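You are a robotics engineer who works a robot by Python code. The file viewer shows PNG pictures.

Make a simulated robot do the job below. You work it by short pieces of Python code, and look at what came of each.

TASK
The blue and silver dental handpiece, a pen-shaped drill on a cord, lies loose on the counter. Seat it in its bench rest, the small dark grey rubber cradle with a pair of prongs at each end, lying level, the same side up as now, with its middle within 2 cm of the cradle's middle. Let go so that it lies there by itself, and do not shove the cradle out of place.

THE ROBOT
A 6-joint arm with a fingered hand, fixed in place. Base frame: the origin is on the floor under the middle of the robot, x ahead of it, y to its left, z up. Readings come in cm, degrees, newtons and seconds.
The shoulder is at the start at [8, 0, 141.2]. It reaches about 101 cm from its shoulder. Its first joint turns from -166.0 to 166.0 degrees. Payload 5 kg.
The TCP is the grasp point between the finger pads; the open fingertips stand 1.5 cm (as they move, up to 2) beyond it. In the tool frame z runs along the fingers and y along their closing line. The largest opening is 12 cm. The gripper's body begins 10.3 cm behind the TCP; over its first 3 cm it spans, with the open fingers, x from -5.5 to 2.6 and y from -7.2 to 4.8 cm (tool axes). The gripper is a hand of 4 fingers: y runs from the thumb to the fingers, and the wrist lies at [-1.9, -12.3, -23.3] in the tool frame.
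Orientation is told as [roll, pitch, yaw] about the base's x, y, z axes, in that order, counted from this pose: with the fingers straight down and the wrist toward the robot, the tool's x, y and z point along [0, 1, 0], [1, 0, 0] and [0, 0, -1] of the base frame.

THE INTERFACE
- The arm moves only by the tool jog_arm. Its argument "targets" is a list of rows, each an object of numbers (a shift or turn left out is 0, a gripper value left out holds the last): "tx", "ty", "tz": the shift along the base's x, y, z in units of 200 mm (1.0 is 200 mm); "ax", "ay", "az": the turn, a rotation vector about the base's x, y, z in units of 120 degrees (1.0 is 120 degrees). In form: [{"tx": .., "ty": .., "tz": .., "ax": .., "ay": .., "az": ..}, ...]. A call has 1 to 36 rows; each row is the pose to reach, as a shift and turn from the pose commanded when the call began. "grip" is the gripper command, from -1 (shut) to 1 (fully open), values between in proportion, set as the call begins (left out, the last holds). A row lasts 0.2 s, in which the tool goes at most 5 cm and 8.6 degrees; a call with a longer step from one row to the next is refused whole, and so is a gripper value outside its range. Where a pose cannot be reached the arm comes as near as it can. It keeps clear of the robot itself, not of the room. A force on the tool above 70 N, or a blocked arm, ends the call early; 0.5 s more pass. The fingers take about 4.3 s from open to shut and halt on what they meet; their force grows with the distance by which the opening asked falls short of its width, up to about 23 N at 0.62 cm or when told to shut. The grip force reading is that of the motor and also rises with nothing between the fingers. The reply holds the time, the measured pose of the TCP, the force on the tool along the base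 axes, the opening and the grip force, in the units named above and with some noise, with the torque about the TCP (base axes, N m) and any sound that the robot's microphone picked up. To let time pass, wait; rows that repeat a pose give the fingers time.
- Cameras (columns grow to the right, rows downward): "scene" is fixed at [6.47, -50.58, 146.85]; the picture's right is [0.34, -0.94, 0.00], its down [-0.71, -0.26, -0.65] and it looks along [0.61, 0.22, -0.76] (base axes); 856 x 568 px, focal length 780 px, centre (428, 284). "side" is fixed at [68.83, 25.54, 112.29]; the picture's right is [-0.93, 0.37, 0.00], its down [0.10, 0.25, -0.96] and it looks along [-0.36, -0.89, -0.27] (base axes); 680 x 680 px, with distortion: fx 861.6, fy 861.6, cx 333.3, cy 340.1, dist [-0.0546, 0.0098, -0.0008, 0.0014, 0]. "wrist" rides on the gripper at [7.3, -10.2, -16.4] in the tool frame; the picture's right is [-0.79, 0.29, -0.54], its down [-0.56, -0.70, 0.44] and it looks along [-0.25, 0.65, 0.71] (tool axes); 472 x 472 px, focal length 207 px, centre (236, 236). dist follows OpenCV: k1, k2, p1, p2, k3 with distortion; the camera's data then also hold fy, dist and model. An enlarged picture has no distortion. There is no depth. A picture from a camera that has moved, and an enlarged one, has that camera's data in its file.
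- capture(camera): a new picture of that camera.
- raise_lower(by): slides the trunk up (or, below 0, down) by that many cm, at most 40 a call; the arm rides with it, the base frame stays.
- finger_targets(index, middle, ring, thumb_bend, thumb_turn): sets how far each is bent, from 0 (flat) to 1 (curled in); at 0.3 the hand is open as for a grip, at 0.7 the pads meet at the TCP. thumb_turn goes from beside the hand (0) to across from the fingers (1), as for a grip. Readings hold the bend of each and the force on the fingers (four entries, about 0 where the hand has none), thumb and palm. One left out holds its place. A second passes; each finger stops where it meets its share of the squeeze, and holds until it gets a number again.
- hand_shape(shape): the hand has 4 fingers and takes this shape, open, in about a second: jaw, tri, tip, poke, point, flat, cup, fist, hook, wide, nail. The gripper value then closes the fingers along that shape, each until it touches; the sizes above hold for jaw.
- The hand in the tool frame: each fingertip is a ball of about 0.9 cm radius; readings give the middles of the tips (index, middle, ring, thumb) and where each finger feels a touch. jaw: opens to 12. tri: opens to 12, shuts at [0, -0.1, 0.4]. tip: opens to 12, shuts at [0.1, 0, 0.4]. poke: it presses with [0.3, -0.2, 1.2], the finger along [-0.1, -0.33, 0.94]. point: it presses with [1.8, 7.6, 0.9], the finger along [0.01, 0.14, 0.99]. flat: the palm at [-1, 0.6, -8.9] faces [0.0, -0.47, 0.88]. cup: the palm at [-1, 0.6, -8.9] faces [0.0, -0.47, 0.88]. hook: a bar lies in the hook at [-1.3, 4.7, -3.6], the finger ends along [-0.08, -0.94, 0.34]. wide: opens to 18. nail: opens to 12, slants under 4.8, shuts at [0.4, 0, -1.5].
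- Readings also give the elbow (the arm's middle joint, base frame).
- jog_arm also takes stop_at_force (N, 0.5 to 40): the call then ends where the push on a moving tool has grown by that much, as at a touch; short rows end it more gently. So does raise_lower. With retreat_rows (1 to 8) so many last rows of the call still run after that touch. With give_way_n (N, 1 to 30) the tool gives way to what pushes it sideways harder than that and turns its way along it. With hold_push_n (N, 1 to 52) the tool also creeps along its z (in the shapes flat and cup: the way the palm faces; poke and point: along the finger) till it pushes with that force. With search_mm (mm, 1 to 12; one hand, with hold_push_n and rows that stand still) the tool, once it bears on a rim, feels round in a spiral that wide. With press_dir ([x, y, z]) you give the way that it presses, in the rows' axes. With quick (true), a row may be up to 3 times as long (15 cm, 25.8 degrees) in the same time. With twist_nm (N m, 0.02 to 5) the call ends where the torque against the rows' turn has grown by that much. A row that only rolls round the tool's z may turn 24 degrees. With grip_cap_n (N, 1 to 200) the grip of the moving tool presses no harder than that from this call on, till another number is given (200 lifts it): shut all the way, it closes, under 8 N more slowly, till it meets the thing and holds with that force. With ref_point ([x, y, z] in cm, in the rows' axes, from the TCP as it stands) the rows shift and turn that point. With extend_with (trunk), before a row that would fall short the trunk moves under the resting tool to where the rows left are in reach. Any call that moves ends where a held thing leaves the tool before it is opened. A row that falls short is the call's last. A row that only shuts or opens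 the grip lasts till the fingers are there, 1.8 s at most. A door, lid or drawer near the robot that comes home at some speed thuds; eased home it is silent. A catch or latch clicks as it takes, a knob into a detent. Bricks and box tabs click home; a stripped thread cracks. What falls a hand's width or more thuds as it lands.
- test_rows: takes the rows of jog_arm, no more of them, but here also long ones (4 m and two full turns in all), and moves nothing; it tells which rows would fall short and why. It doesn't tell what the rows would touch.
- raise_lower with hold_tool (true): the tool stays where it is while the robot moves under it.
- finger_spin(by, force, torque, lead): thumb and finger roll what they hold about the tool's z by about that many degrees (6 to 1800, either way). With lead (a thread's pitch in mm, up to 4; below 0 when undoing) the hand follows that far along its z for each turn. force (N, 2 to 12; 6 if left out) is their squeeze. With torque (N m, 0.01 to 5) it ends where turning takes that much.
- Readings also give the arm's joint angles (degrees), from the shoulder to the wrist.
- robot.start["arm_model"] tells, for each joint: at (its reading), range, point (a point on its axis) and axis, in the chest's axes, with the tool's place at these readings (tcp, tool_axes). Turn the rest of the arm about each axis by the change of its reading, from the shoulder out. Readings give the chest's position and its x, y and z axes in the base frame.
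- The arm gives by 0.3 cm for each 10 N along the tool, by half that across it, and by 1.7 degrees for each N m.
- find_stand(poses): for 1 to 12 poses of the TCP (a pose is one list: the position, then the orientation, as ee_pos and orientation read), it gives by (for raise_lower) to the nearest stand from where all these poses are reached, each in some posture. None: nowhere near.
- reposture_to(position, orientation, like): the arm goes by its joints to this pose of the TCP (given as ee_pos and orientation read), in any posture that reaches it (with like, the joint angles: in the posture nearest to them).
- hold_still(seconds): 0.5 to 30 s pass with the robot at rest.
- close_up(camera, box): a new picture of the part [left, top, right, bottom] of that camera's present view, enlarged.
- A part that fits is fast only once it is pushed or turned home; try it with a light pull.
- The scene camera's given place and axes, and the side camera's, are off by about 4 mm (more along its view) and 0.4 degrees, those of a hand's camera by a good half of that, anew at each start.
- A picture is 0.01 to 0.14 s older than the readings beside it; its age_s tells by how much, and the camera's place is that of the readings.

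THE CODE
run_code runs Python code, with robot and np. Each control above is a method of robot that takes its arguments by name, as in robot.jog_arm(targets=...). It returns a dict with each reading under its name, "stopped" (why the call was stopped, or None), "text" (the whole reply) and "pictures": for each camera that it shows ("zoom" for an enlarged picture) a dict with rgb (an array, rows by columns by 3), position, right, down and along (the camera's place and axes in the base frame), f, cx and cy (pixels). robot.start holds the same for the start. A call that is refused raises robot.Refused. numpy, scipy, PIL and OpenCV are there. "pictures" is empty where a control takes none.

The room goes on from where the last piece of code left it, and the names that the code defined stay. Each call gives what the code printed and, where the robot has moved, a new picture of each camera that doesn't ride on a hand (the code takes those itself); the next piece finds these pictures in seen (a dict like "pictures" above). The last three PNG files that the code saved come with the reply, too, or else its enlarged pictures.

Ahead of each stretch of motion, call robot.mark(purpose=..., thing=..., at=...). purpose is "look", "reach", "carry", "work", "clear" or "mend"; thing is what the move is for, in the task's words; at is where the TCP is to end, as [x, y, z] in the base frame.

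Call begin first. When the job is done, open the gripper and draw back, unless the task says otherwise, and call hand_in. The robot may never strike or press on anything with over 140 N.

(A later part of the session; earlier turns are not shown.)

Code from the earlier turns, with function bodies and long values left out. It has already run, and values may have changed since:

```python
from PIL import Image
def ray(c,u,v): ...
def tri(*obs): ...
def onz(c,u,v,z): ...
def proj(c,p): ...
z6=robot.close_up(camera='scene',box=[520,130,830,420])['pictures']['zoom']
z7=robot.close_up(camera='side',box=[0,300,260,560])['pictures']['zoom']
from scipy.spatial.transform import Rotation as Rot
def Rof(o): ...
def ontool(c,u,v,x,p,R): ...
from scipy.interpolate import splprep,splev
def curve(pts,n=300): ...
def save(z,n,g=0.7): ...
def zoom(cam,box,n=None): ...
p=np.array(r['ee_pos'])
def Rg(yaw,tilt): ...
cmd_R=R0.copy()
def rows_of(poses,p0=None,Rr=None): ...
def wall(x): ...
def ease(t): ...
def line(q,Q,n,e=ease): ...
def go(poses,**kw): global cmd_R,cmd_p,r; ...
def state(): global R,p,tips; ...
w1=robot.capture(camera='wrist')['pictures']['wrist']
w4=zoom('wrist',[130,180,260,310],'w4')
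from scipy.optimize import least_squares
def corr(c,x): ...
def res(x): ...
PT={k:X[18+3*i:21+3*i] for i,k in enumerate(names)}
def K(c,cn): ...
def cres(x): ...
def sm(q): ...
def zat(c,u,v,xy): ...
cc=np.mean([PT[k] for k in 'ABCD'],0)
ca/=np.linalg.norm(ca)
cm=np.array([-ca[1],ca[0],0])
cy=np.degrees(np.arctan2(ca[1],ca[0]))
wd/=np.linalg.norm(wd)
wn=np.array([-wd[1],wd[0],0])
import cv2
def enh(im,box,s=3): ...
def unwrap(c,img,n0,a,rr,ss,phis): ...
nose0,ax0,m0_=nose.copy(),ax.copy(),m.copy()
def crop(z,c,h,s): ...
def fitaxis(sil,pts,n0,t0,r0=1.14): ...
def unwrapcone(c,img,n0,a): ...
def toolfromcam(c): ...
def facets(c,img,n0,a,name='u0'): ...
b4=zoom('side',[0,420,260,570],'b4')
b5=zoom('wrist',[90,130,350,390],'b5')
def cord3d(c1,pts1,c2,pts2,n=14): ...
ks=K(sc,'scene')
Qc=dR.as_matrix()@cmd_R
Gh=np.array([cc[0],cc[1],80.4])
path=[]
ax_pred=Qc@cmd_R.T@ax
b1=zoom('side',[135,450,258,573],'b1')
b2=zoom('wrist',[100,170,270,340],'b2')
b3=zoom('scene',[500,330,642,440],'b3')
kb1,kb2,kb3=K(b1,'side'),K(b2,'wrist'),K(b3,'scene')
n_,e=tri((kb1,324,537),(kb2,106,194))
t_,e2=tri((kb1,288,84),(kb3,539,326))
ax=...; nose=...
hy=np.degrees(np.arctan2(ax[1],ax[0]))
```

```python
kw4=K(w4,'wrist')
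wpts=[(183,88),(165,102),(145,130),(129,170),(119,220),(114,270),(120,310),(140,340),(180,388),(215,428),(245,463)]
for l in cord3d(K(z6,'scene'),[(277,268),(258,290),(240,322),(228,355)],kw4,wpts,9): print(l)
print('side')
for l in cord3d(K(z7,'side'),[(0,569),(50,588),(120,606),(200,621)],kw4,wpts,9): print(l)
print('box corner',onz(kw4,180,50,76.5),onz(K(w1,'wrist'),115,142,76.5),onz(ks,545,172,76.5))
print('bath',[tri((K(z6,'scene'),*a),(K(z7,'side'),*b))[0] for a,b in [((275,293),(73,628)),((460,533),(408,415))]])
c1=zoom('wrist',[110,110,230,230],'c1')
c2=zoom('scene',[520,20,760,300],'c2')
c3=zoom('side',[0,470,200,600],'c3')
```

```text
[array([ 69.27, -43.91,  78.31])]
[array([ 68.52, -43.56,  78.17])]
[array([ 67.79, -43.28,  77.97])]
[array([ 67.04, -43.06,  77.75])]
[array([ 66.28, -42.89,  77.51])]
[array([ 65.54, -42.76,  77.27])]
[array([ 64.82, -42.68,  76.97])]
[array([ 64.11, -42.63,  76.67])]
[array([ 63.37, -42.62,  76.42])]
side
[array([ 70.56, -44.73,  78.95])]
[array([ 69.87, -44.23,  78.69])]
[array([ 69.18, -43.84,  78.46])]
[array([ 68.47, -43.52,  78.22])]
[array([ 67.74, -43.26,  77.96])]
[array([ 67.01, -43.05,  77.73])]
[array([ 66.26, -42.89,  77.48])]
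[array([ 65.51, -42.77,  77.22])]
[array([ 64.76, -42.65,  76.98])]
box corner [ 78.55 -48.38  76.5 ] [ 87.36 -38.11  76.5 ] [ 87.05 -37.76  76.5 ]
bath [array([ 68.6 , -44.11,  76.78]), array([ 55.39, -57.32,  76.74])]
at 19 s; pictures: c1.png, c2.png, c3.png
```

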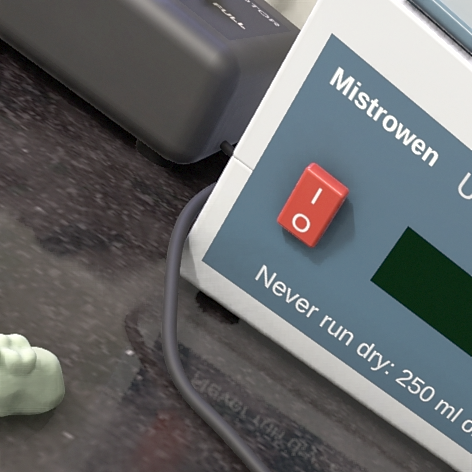

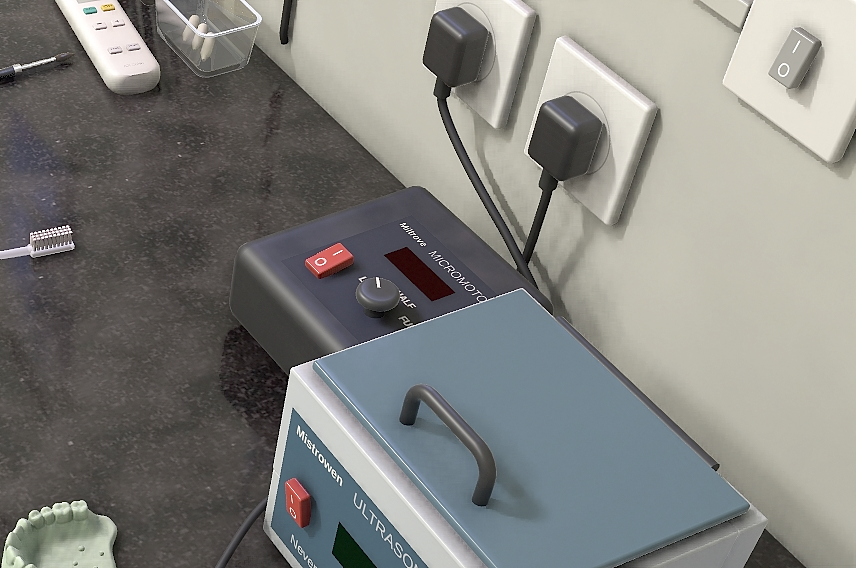

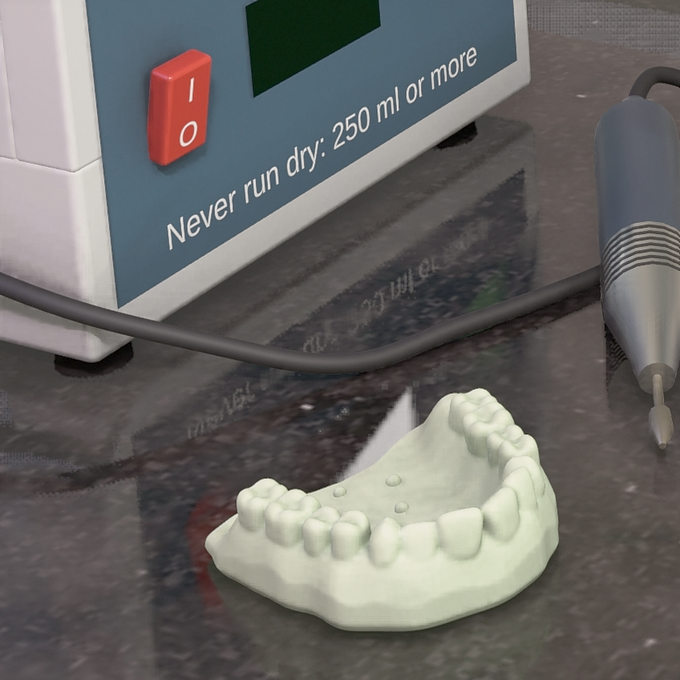

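```python
kc1=K(c1,'wrist')
o_,d_=ray(kc1,226,149);bc=np.array([78.55,-48.38,0]);bn=np.array([87.2,-37.9,0])-bc;bn/=np.linalg.norm(bn)
sock=o_+d_*((bc-o_)@bn)/(d_@bn);print('socket',sock)
def W0(s_,l_,z_): 
    q=nose0-s_*ax0+l_*m0_;q[2]=z_;return q
cp=[sock,sock-1.5*bn+[0,0,0.1],[77.3,-50.9,78.2],[75.3,-49.5,79.2],[73,-47,79.4],[70.56,-44.73,78.9],[68.5,-43.54,78.2],[66.27,-42.89,77.5],[64.1,-42.63,76.7]]+[W0(*a) for a in [(0.25,-0.1,76.47),(2.75,1.66,76.5),(5.25,2.78,76.5),(7.66,3.66,76.5),(11.06,4.39,76.48),(13.2,4.5,76.47),(15.29,3.9,76.47),(16.5,2.6,76.7),(16.5,1.2,77.05),(15.3,0.3,77.3),(13.8,0,77.37)]]
cp=np.array(cp,float);tck,_=splprep(cp.T,s=0.01,k=3);cv=np.array(splev(np.linspace(0,1,2000),tck)).T
L=np.r_[0,np.cumsum(np.linalg.norm(np.diff(cv,axis=0),axis=1))];print('length',L[-1])
N=26;nodes0=np.array([np.interp(np.linspace(0,L[-1],N+1),L,cv[:,i]) for i in range(3)]).T;seg0=np.diff(nodes0,axis=0);dl=L[-1]/N
EI=10.;WG=0.0005;tail0=nodes0[-1]
def fk(Xb):
    Bn=len(Xb);Rj=Rot.from_rotvec(Xb.reshape(-1,3)).as_matrix().reshape(Bn,N+1,3,3)
    Rc=np.tile(np.eye(3),(Bn,1,1));Pn=[np.tile(nodes0[0],(Bn,1))]
    for i in range(N):
        Rc=Rc@Rj[:,i];Pn.append(Pn[-1]+Rc@seg0[i])
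    return np.stack(Pn,1),Rc@Rj[:,N]
def sdbox(Pn,c,u,h):
    v=np.array([-u[1],u[0],0]);q=np.abs((Pn-c)@np.array([u,v,[0,0,1]]).T)-h
    return np.linalg.norm(np.maximum(q,0),axis=-1)+np.minimum(q.max(-1),0)
bathc=(np.array([68.6,-44.11,80])+np.array([55.39,-57.32,80]))/2-7*wn
boxes=[(bathc,wd,np.array([9.3,7,10])),(np.array([cc[0],cc[1],75]),ca,np.array([4.25,2.3,1.95])),(np.array([41.87,-53.38,75]),np.array([.6,.8,0]),np.array([2.45,2.55,3.2])),(np.array([62.3,-34.2,75]),ca,np.array([3,2.8,3.2]))]+[(np.r_[PT[k_][:2],76],ca,np.array([.55,.38,2.5])) for k_ in 'ABCD']
II,JJ=np.triu_indices(2*N+1,6)
def rres(Xb,Tt,Rh,xp,damp):
    Pn,Re=fk(Xb);Bn=len(Xb)
    Pa=np.zeros((Bn,2*N+1,3));Pa[:,::2]=Pn;Pa[:,1::2]=(Pn[:,1:]+Pn[:,:-1])/2
    o=[Xb*np.sqrt(EI/dl),(Pn[:,-1]-Tt)*10,Rot.from_matrix(Re@Rh.T).as_rotvec()*30,np.minimum(Pa[...,2]-76.46,0)*5,np.sqrt(2*WG*dl*np.maximum(Pn[...,2]-60,0.1)),(Xb-xp)*damp]
    for c_,u_,h_ in boxes: o.append(np.minimum(sdbox(Pa,c_,u_,h_)-0.28,0)*5)
    a_=Rh@ax0;s_=np.clip((Pa[:,:-2]-Tt)@a_,2.8,11.5);o.append(np.minimum(np.linalg.norm(Pa[:,:-2]-Tt-s_[...,None]*a_,axis=-1)-1.43,0)*5)
    dd=np.minimum(np.linalg.norm(Pa[:,II]-Pa[:,JJ],axis=-1)-0.75,0);o.append(np.sqrt((dd**2).sum(1,keepdims=True)+1e-12)*5)
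    return np.concatenate(o,1)
def solve(Tt,Rh,x,damp=0.5,it=25):
    xp=x.copy();f=lambda y:rres(y[None],Tt,Rh,xp,damp)[0]
    def J(y):
        Y=np.vstack([y,y+1e-5*np.eye(len(y))]);F=rres(Y,Tt,Rh,xp,damp);return ((F[1:]-F[0])/1e-5).T
    return least_squares(f,x,J,max_nfev=it).x
hy0=np.degrees(np.arctan2(ax0[1],ax0[0]))
def hp(c_,yaw,s_=6.5):
    Rh=Rot.from_euler('z',yaw-hy0,degrees=True).as_matrix();return np.array(c_)-(13.8-s_)*(Rh@ax0),Rh
def runpath(way,x=None,show=True):
    x=np.zeros(3*(N+1)) if x is None else x;out=[]
    for a_,b_ in zip(way[:-1],way[1:]):
        a_,b_=np.array(a_,float),np.array(b_,float);n_=int(max(np.linalg.norm(b_[:3]-a_[:3])/1.0,abs(b_[3]-a_[3])/8))+1
        for i in range(1,n_+1):
            w_=a_+(b_-a_)*i/n_;Tt,Rh=hp(w_[:3],w_[3]);x=solve(Tt,Rh,x,it=10)
        x=solve(Tt,Rh,x,0.05,60);Pn,Re=fk(x[None]);F=100*(Pn[0,-1]-Tt);M=900*Rot.from_matrix(Re[0]@Rh.T).as_rotvec();Mc=M+np.cross(Tt-b_[:3],F)
        if show: print(b_,'F',F,'yawM',round(Mc[2],2),'rollM',round(M@(Rh@ax0),2))
        out.append((b_,Pn[0],x.copy()))
    return out
def plot(outs,name):
    im=np.full((900,1100,3),255,'uint8');T=lambda q:(int((q[0]-34)*22),int((-24-q[1])*22))
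    for c_,u_,h_ in boxes:
        v=np.array([-u_[1],u_[0],0]);cv2.polylines(im,[np.array([T(c_+a*h_[0]*u_+b*h_[1]*v) for a,b in((1,1),(1,-1),(-1,-1),(-1,1))])],True,(0,0,0),1)
    cv2.line(im,T(onz(ks,355,252,76.18)),T(onz(ks,527,565,76.18)),(0,0,0),2)
    cols=[(200,0,0),(0,150,0),(0,0,220),(200,120,0),(150,0,150),(0,150,150),(90,90,90),(255,100,100)]
    for j,(b_,Pn,_) in enumerate(outs):
        c_=cols[j%8];Tt,Rh=hp(b_[:3],b_[3]);cv2.line(im,T(Tt),T(Tt+16.5*(Rh@ax0)),c_,5);cv2.polylines(im,[np.array([T(q) for q in Pn])],False,c_,2)
        for q in Pn[::3]: cv2.putText(im,'%.1f'%(q[2]-76.18),T(q),0,0.4,c_)
    Image.fromarray(im).save(name+'.png')
import time;t0=time.time()
st=list(nose0-6.5*ax0)+[hy0];cn=nose-6.5*ax
oA=runpath([st,st[:2]+[80,hy0],[cn[0],cn[1],80,hy],[cn[0],cn[1],77.9,hy],[cn[0],cn[1],81.5,hy],[cc[0],cc[1],81.5,cy],[cc[0],cc[1],78.7,cy]]);plot([oA[2],oA[4],oA[5]],'pA');print(time.time()-t0)
```

```text
socket [ 85.78 -54.35  75.14]
length 52.284080580304995
[ 58.92 -47.97  80.    56.51] F [ 0.02  0.   -0.  ] yawM 0.02 rollM -0.07
[ 54.71 -43.9   80.    79.41] F [ 0.06 -0.01 -0.  ] yawM 0.01 rollM -0.1
[ 54.71 -43.9   77.9   79.41] F [ 0.06 -0.01 -0.01] yawM 0.04 rollM -0.17
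[ 54.71 -43.9   81.5   79.41] F [ 0.06 -0.01 -0.01] yawM 0.03 rollM -0.12
[ 49.02 -43.74  81.5   41.65] F [ 1.74  0.19 -0.11] yawM 4.0 rollM -1.91
[ 49.02 -43.74  78.7   41.65] F [1.79 0.16 0.09] yawM 3.71 rollM -0.92
2.434401273727417
at 19 s; pictures: pA.png
```

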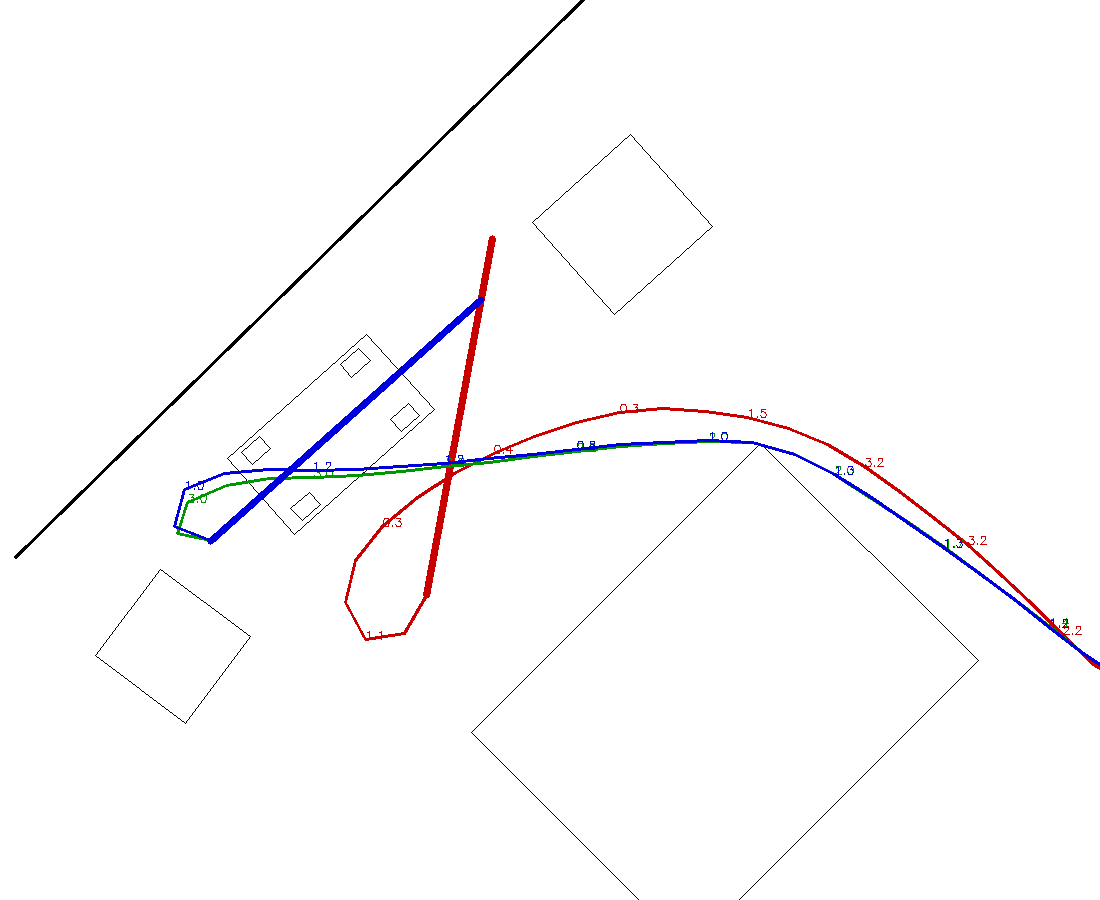

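```python
for z_ in (76.5,77,77.5,78): print(z_,onz(kc1,226,149,z_),onz(kc1,185,162,z_))
print(tri((kc1,222,60),(K(w1,'wrist'),194,168)))
sock=onz(kc1,226,149,77.7)
def setup(hidden,N_=26):
    global N,nodes0,seg0,dl,II,JJ
    cp=hidden+[[70.56,-44.73,78.9],[68.5,-43.54,78.2],[66.27,-42.89,77.5],[64.1,-42.63,76.7]]+[W0(*a) for a in [(0.25,-0.1,76.47),(2.75,1.66,76.5),(5.25,2.78,76.5),(7.66,3.66,76.5),(11.06,4.39,76.48),(13.2,4.5,76.47),(15.29,3.9,76.47),(16.5,2.6,76.7),(16.5,1.2,77.05),(15.3,0.3,77.3),(13.8,0,77.37)]]
    cp=np.array(cp,float);tck,_=splprep(cp.T,s=0.01,k=3);cv=np.array(splev(np.linspace(0,1,2000),tck)).T
    L=np.r_[0,np.cumsum(np.linalg.norm(np.diff(cv,axis=0),axis=1))];print('length',L[-1])
    N=N_;nodes0=np.array([np.interp(np.linspace(0,L[-1],N+1),L,cv[:,i]) for i in range(3)]).T;seg0=np.diff(nodes0,axis=0);dl=L[-1]/N;II,JJ=np.triu_indices(2*N+1,6)
setup([sock,sock-1.2*bn+[0,0,0.1],[77.3,-51.2,78.4],[75.3,-49.5,79.2],[73,-47,79.4]])
x1=runpath([st,st[:2]+[80,hy0],[cn[0],cn[1],81.5,hy]])[-1][2]
now=[cn[0],cn[1],81.5,hy]
oB=runpath([now,[52,-43,82,150],[cc[0],cc[1],82,cy+180],[cc[0],cc[1],78.1,cy+180]],x1);plot(oB,'pB')
oC=runpath([now,[54,-42,82,20],[52,-42,82,-60],[cc[0],cc[1],82,cy-180],[cc[0],cc[1],78.1,cy-180]],x1);plot(oC,'pC')
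```

```text
76.5 [ 82.44 -52.25  76.5 ] [ 78.96 -48.53  76.5 ]
77 [ 81.22 -51.48  77.  ] [ 77.84 -47.87  77.  ]
77.5 [ 79.99 -50.71  77.5 ] [ 76.72 -47.22  77.5 ]
78 [ 78.77 -49.94  78.  ] [ 75.6  -46.56  78.  ]
(array([ 82.07, -49.76,  80.71]), [0.1339249726255917, 0.13392497262558106])
length 43.912458471594135
[ 58.92 -47.97  80.    56.51] F [-0.   -0.   -0.02] yawM -0.0 rollM -0.03
[ 54.71 -43.9   81.5   79.41] F [ 0.05 -0.01 -0.02] yawM -0.02 rollM -0.05
[ 52. -43.  82. 150.] F [ 0.03 -0.06 -0.02] yawM -1.13 rollM 0.12
[ 49.02 -43.74  82.   221.65] F [ 0.08 -0.17  0.21] yawM -2.84 rollM 1.3
[ 49.02 -43.74  78.1  221.65] F [ 0.01 -0.48  0.2 ] yawM -5.34 rollM 0.86
[ 54. -42.  82.  20.] F [ 0.32 -0.05 -0.05] yawM 0.22 rollM -0.19
[ 52. -42.  82. -60.] F [ 0.04 -0.01 -0.02] yawM 0.27 rollM -0.06
[  49.02  -43.74   82.   -138.35] F [-0.15  0.15  0.03] yawM 4.54 rollM -0.49
[  49.02  -43.74   78.1  -138.35] F [-0.15  0.15  0.11] yawM 4.66 rollM 0.27
at 19 s; pictures: pB.png, pC.png
```

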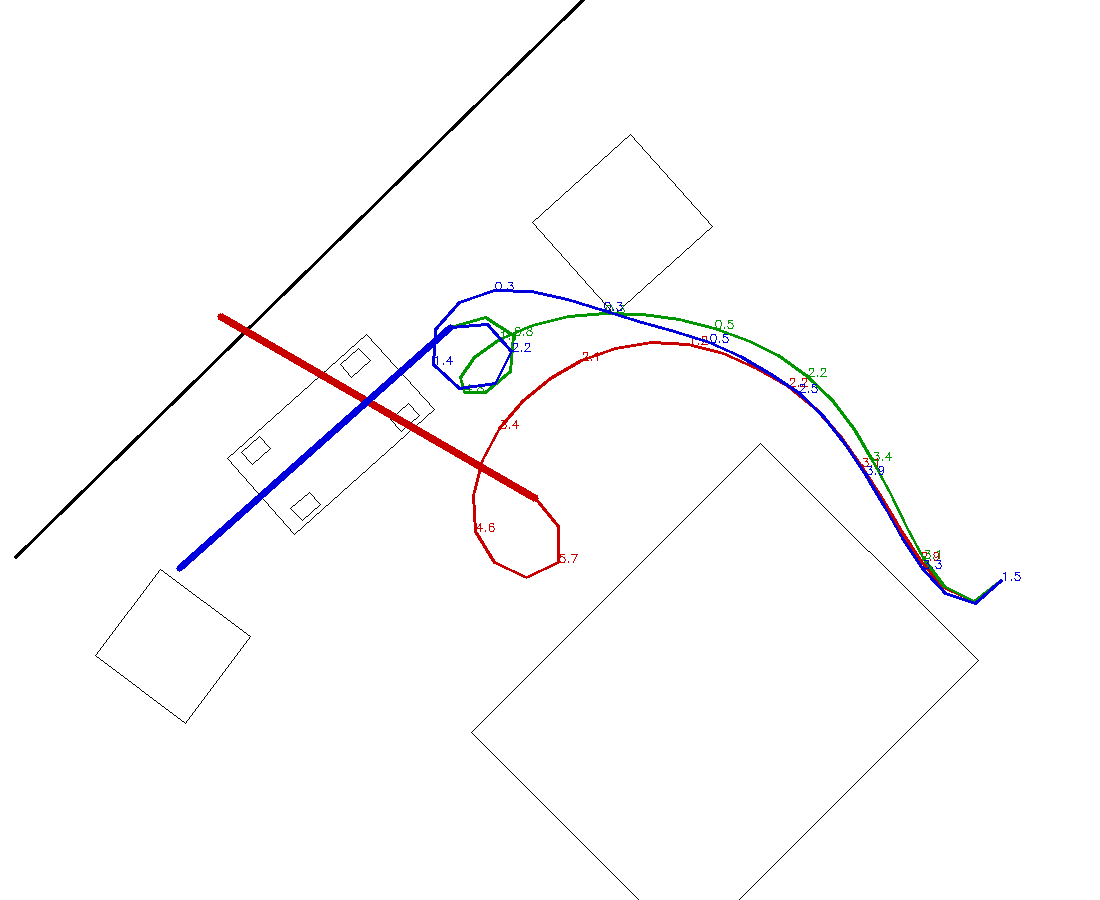

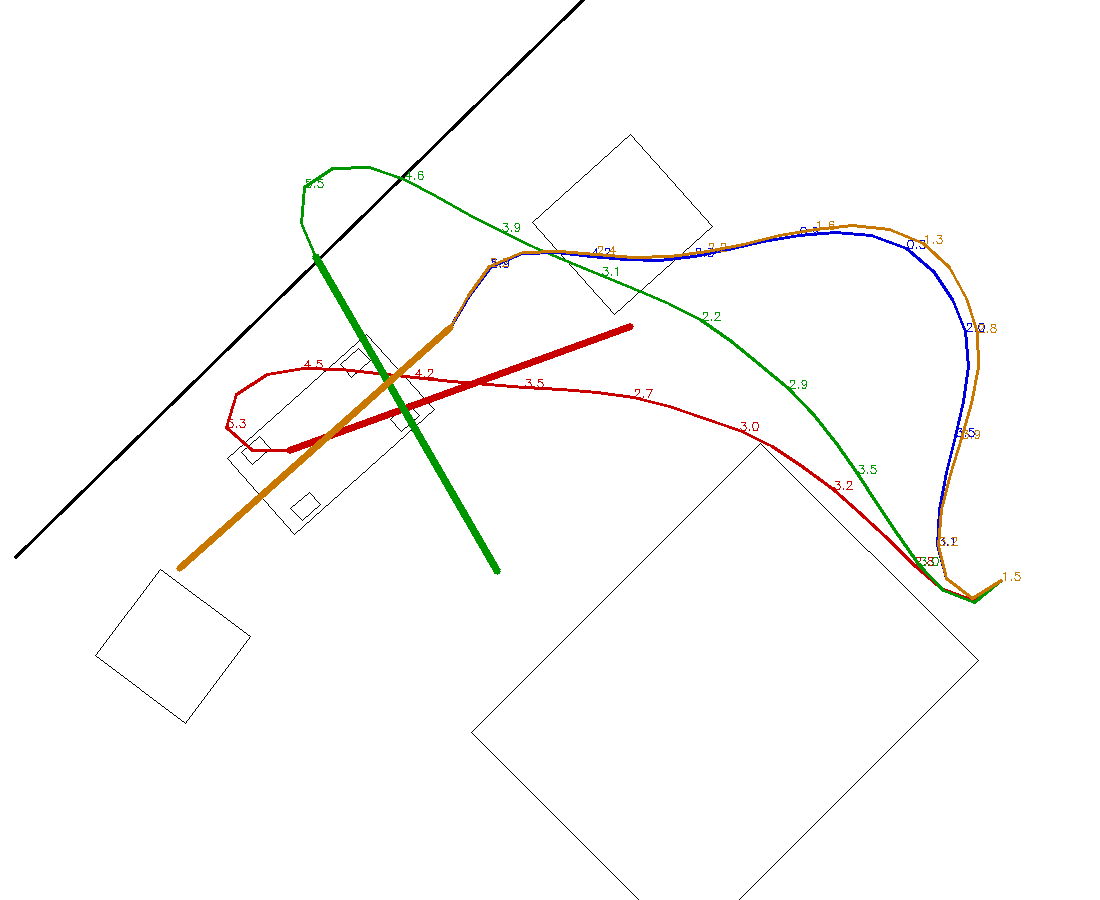

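```python
kb4,kb5=K(b4,'side'),K(b5,'wrist')
ob=cord3d(kb4,[(0,403),(60,423),(120,439),(190,449),(250,452),(295,441),(350,407),(410,370),(460,340)],kb5,[(190,64),(175,80),(165,105),(160,135),(163,165),(180,190),(205,217),(234,249)],14)
ob=np.array([l[0] for l in ob if l]);print(ob)
nL=np.array([61.76,-41.78,78.86]);aL=np.array([np.cos(np.radians(58)),np.sin(np.radians(58)),0]);mL=np.array([-aL[1],aL[0],0])
ob2=np.array([nL-s_*aL+l_*mL+[0,0,z_] for s_,l_,z_ in [(11.29,4.5,-0.31),(12.29,4.72,-0.2),(15.57,3.67,-0.72),(16.7,2.36,-0.28)]]);print(ob2)
RhL=(Rot.from_rotvec(aL*np.radians(13.3))*Rot.from_euler('z',58-hy0,degrees=True)).as_matrix()
for WG in (0.00001,0.0005,0.002,0.005,0.015,0.05):
    x=np.zeros(3*(N+1));x=solve(nL-13.8*aL,RhL,x,0.3,30);x=solve(nL-13.8*aL,RhL,x,0.01,100)
    Pn=fk(x[None])[0][0];cv_=curve(Pn,600)
    print(WG,np.array([cv_[np.argmin(np.linalg.norm((cv_-q)[:,:2],axis=1))][2]-q[2] for q in np.vstack([ob,ob2])]))
WG=0.0005
```

```text
[[ 70.57 -44.58  78.95]
 [ 69.54 -43.93  78.64]
 [ 68.5  -43.46  78.25]
 [ 67.44 -43.12  77.87]
 [ 66.34 -42.86  77.54]
 [ 65.21 -42.67  77.22]
 [ 64.06 -42.59  76.89]
 [ 62.86 -42.68  76.66]
 [ 61.63 -43.21  76.54]
 [ 60.48 -43.56  76.85]
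 [ 59.41 -43.51  77.45]
 [ 58.21 -44.07  77.7 ]
 [ 56.96 -44.77  77.86]]
[[ 51.96 -48.97  78.55]
 [ 51.24 -49.7   78.66]
 [ 50.4  -53.04  78.14]
 [ 50.91 -54.69  78.58]]
1e-05 [ 0.03  0.06  0.17  0.29  0.36  0.34  0.41  0.51  0.69  0.54  0.08  0.01
  0.01  0.03 -0.02  0.59  0.2 ]
0.0005 [-0.01  0.01  0.13  0.25  0.33  0.31  0.38  0.5   0.69  0.54  0.08  0.01
  0.01  0.01 -0.04  0.57  0.19]
0.002 [-0.51 -0.54 -0.47 -0.38 -0.34 -0.38 -0.33 -0.22 -0.04 -0.17 -0.63 -0.67
 -0.63 -0.36 -0.36  0.44  0.14]
0.005 [-0.61 -0.63 -0.53 -0.41 -0.36 -0.37 -0.33 -0.23 -0.07 -0.25 -0.73 -0.82
 -0.83 -0.64 -0.63  0.27  0.05]
0.015 [-1.11 -1.07 -0.89 -0.7  -0.54 -0.47 -0.34 -0.22 -0.08 -0.33 -0.89 -1.09
 -1.24 -1.39 -1.36 -0.26 -0.27]
0.05 [-2.4  -2.18 -1.8  -1.39 -1.03 -0.74 -0.43 -0.21 -0.08 -0.35 -0.95 -1.2
 -1.39 -2.06 -2.14 -1.14 -0.97]
at 19 s; pictures: none, as the robot has not moved
```

```python
WG=0.001
boxes0=[tuple(np.copy(v) for v in b) for b in boxes]
def energy(x,Tt,Rh): return 0.5*(rres(x[None],Tt,Rh,x,0)[0]**2).sum()
def wrench(x,Tt,Rh):
    global boxes
    E0=energy(x,Tt,Rh);out=[];e=1e-4;c0=np.array([cc[0],cc[1],Tt[2]]);a_=Rh@ax0
    for dt,dr,both in [(ca,0*ca,1),(cm,0*ca,1),(0*ca,np.array([0,0,1.]),1),(0*ca,a_,0),(np.array([0,0,1.]),0*ca,0),(0*ca,cm,0)]:
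        Rr=Rot.from_rotvec(dr*e).as_matrix()
        boxes=[((c0+Rr@(b[0]-c0)+dt*e,Rr@b[1],b[2]) if both and (i==1 or i>=4) else b) for i,b in enumerate(boxes0)]
        out.append(-(energy(x,c0+Rr@(Tt-c0)+dt*e,Rr@Rh)-E0)/e)
    boxes=boxes0;return E0-energy(0*x,tail0,np.eye(3)),np.array(out)
print('at the drop');runpath([st,st[:2]+[80,hy0],[53.5,-45.4,81.7,50],[52.4,-45,81.7,48]])
rng=np.random.default_rng(0);found={}
x1=runpath([st,st[:2]+[80,hy0],now],show=False)[-1][2]
for nm,way in {'same':[now,[cc[0],cc[1],82,cy]],'ccw':[now,[52,-43,82,150],[cc[0],cc[1],82,cy+180]],'cw':[now,[54,-42,82,20],[52,-42,82,-60],[cc[0],cc[1],82,cy-180]]}.items():
    xh=runpath(way,x1,False)[-1][2];Tt,Rh=hp([cc[0],cc[1],78.1],way[-1][3]);sols=[]
    for k_ in range(14):
        x=solve(Tt,Rh,xh+rng.normal(size=xh.size)*(0.22 if k_ else 0),0.3,40);x=solve(Tt,Rh,x,0.01,120)
        E,Wr=wrench(x,Tt,Rh)
        if all(abs(E-s_[0])>0.1 for s_ in sols): sols.append((E,Wr,x))
    sols.sort(key=lambda s_:s_[0]);found[nm]=sols[:5]
    for E,Wr,x in sols[:5]: print(nm,round(E,2),'Fa,Fm,yaw,roll,Fz,pitch',Wr)
    plot([(np.array([cc[0],cc[1],78.1,way[-1][3]]),fk(x[None])[0][0],x) for E,Wr,x in sols[:5]],'p'+nm)
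```

```text
at the drop
[ 58.92 -47.97  80.    56.51] F [-0.   -0.   -0.03] yawM -0.0 rollM -0.07
[ 53.5 -45.4  81.7  50. ] F [ 0.35  0.08 -0.06] yawM 0.56 rollM -0.28
[ 52.4 -45.   81.7  48. ] F [ 0.6   0.12 -0.07] yawM 1.15 rollM -0.46
same 6.31 Fa,Fm,yaw,roll,Fz,pitch [ 1.96 -1.45  4.14  1.7  -0.11  2.04]
same 7.56 Fa,Fm,yaw,roll,Fz,pitch [ 2.31 -1.27 11.28 -2.09  2.04 10.21]
same 8.62 Fa,Fm,yaw,roll,Fz,pitch [ 2.03 -1.39  5.9  -1.52 10.61 38.73]
same 10.18 Fa,Fm,yaw,roll,Fz,pitch [ 1.6  -0.52  5.77 -5.95  2.28 15.34]
same 10.81 Fa,Fm,yaw,roll,Fz,pitch [ 1.59 -1.13  3.24  2.1  -0.1  -0.21]
ccw 3.36 Fa,Fm,yaw,roll,Fz,pitch [ 0.01 -0.11 -1.55 -0.55  0.2  -1.02]
ccw 4.74 Fa,Fm,yaw,roll,Fz,pitch [-0.33 -0.33 -5.32  0.68  0.15 -1.59]
ccw 4.94 Fa,Fm,yaw,roll,Fz,pitch [-0.32 -0.37 -5.66  0.83  0.19 -2.03]
ccw 5.21 Fa,Fm,yaw,roll,Fz,pitch [-0.29 -0.41 -6.1   0.96  0.24 -2.65]
ccw 5.46 Fa,Fm,yaw,roll,Fz,pitch [ 0.05  0.13  1.41  2.29  0.28 -3.4 ]
cw 3.36 Fa,Fm,yaw,roll,Fz,pitch [ 0.01 -0.11 -1.55 -0.55  0.2  -1.02]
cw 4.19 Fa,Fm,yaw,roll,Fz,pitch [-0.02  0.18  4.02  0.23  0.1  -1.78]
cw 4.3 Fa,Fm,yaw,roll,Fz,pitch [-0.02 -0.01  1.68 -0.31 -0.03  0.25]
cw 5.11 Fa,Fm,yaw,roll,Fz,pitch [-0.05  0.38  3.33 -0.63  0.3  -2.7 ]
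cw 5.38 Fa,Fm,yaw,roll,Fz,pitch [ -0.29   0.67   5.12  -1.04   1.68 -11.27]
at 19 s; pictures: psame.png, pccw.png, pcw.png
```

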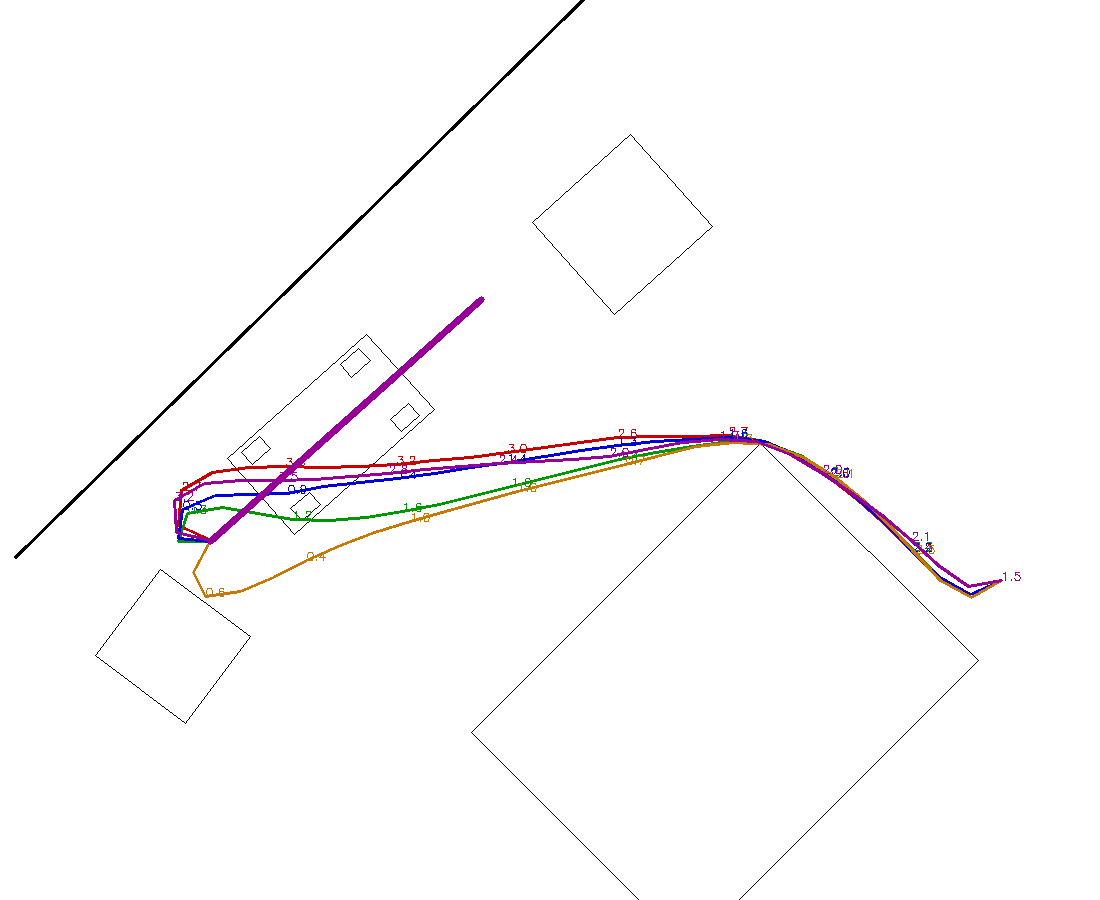

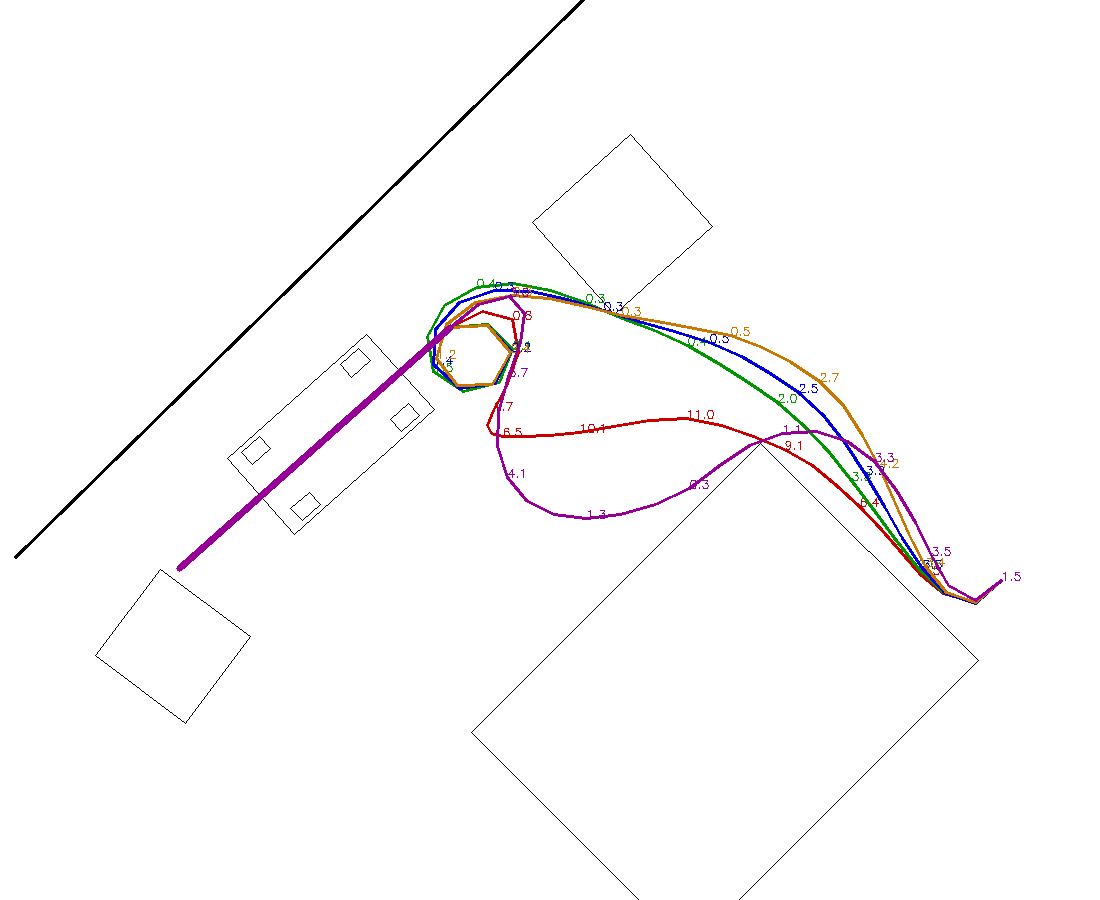

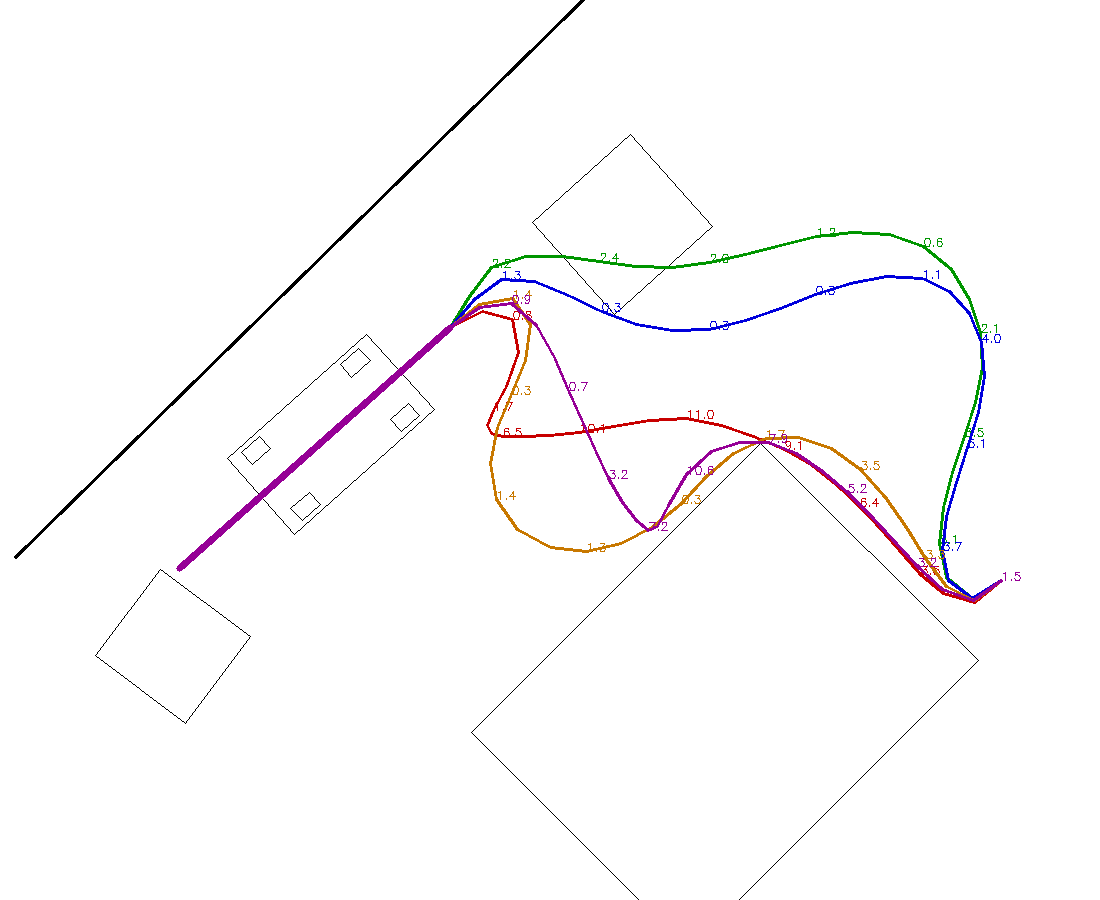

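```python
def parity(x):
    q=np.array([0,0,0,1.])
    for v in x.reshape(-1,3):
        a=np.linalg.norm(v);b=np.r_[v/max(a,1e-9)*np.sin(a/2),np.cos(a/2)]
        q=np.r_[q[3]*b[:3]+b[3]*q[:3]+np.cross(q[:3],b[:3]),q[3]*b[3]-q[:3]@b[:3]]
    return q
for nm in ('ccw','cw'):
    for E,Wr,x in found[nm]: print(nm,round(E,2),parity(x))
def hp2(w_,s_=6.5):
    Rh=Rot.from_euler('z',w_[3]-hy0,degrees=True);a_=Rh.apply(ax0);m_=np.array([-a_[1],a_[0],0])
    Rh=(Rot.from_rotvec(-m_*np.radians(w_[5]))*Rot.from_rotvec(-a_*np.radians(w_[4]))*Rh).as_matrix()
    return np.array(w_[:3])-(13.8-s_)*(Rh@ax0),Rh
def run2(way,x):
    out=[]
    way=[np.array(list(w)+[0]*(6-len(w)),float) for w in way]
    for a_,b_ in zip(way[:-1],way[1:]):
        n_=int(max(np.linalg.norm(b_[:3]-a_[:3])/0.7,np.abs(b_[3:]-a_[3:]).max()/5))+1
        for i in range(1,n_+1):
            Tt,Rh=hp2(a_+(b_-a_)*i/n_);x=solve(Tt,Rh,x,0.5,12)
        x=solve(Tt,Rh,x,0.02,80);out.append((b_,fk(x[None])[0][0],x.copy()));E,Wr=wrench(x,Tt,Rh)
    print(round(E,2),Wr,'max z',out[-1][1][:,2].max().round(1));return out
fin=[cc[0],cc[1],78.1]
xs=run2([now,[55,-41.5,82,20],[55.5,-39.5,82,-50]],x1)[-1][2];S=[55.5,-39.5,82,-50]
res_=[]
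for way in ([S,[cc[0],cc[1],82,cy-180],fin+[cy-180]],[S,[cc[0],cc[1],90,-90],[cc[0],cc[1],90,cy-180],fin+[cy-180]],[S,[51,-46,80.5,-90],[cc[0],cc[1],80.5,cy-180],fin+[cy-180]],[S,[cc[0],cc[1],84,-100,-30],[cc[0],cc[1],84,cy-180,-30],fin+[cy-180]],[S,[cc[0],cc[1],84,-100,0,-30],[cc[0],cc[1],84,cy-180,0,-30],fin+[cy-180]],[S,[cc[0],cc[1],82,cy-180],[cc[0],cc[1],82,cy-215],fin+[cy-180]]):
    res_.append(run2(way,xs)[-1])
plot(res_,'pcw')
S=[55.5,-39.5,82,135];xs2=run2([now,S],x1)[-1][2];res2=[]
for way in ([S,[cc[0],cc[1],82,cy+180],fin+[cy+180]],[S,[cc[0],cc[1],90,180],[cc[0],cc[1],90,cy+180],fin+[cy+180]],[S,[cc[0],cc[1],90,cy+180,-40],[cc[0],cc[1],80,cy+180,-40],fin+[cy+180]]):
    res2.append(run2(way,xs2)[-1])
plot(res2,'pccw')
```

```text
ccw 3.36 [0.   0.   0.99 0.13]
ccw 4.74 [-0.    0.    0.99  0.13]
ccw 4.94 [-0.    0.    0.99  0.13]
ccw 5.21 [-0.    0.    0.99  0.13]
ccw 5.46 [-0.    0.    0.99  0.13]
cw 3.36 [0.   0.   0.99 0.13]
cw 4.19 [ 0.    0.   -0.99 -0.13]
cw 4.3 [-0.   -0.   -0.99 -0.13]
cw 5.11 [-0.    0.   -0.99 -0.13]
cw 5.38 [0.   0.   0.99 0.13]
0.5 [ 0.   -0.02 -0.38 -0.68 -0.04 -0.02] max z 82.1
4.19 [-0.02  0.21  4.35  0.21  0.1  -1.79] max z 79.8
4.19 [-0.01  0.21  4.35  0.21  0.1  -1.79] max z 79.8
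4.19 [-0.01  0.21  4.35  0.21  0.1  -1.79] max z 79.8
4.18 [ 0.    0.17  2.91  1.09 -0.03  0.32] max z 90.3
4.19 [-0.01  0.21  4.35  0.21  0.1  -1.79] max z 79.8
4.19 [-0.02  0.18  4.02  0.23  0.1  -1.78] max z 79.8
0.86 [-0.05 -0.05 -2.15 -0.01 -0.03 -0.06] max z 82.1
5.21 [-0.29 -0.41 -6.09  0.96  0.24 -2.65] max z 80.4
5.39 [ 0.08  0.12  1.45  2.27  0.29 -3.33] max z 82.3
5.39 [ 0.08  0.12  1.45  2.27  0.29 -3.33] max z 82.3
at 19 s; pictures: pcw.png, pccw.png
```

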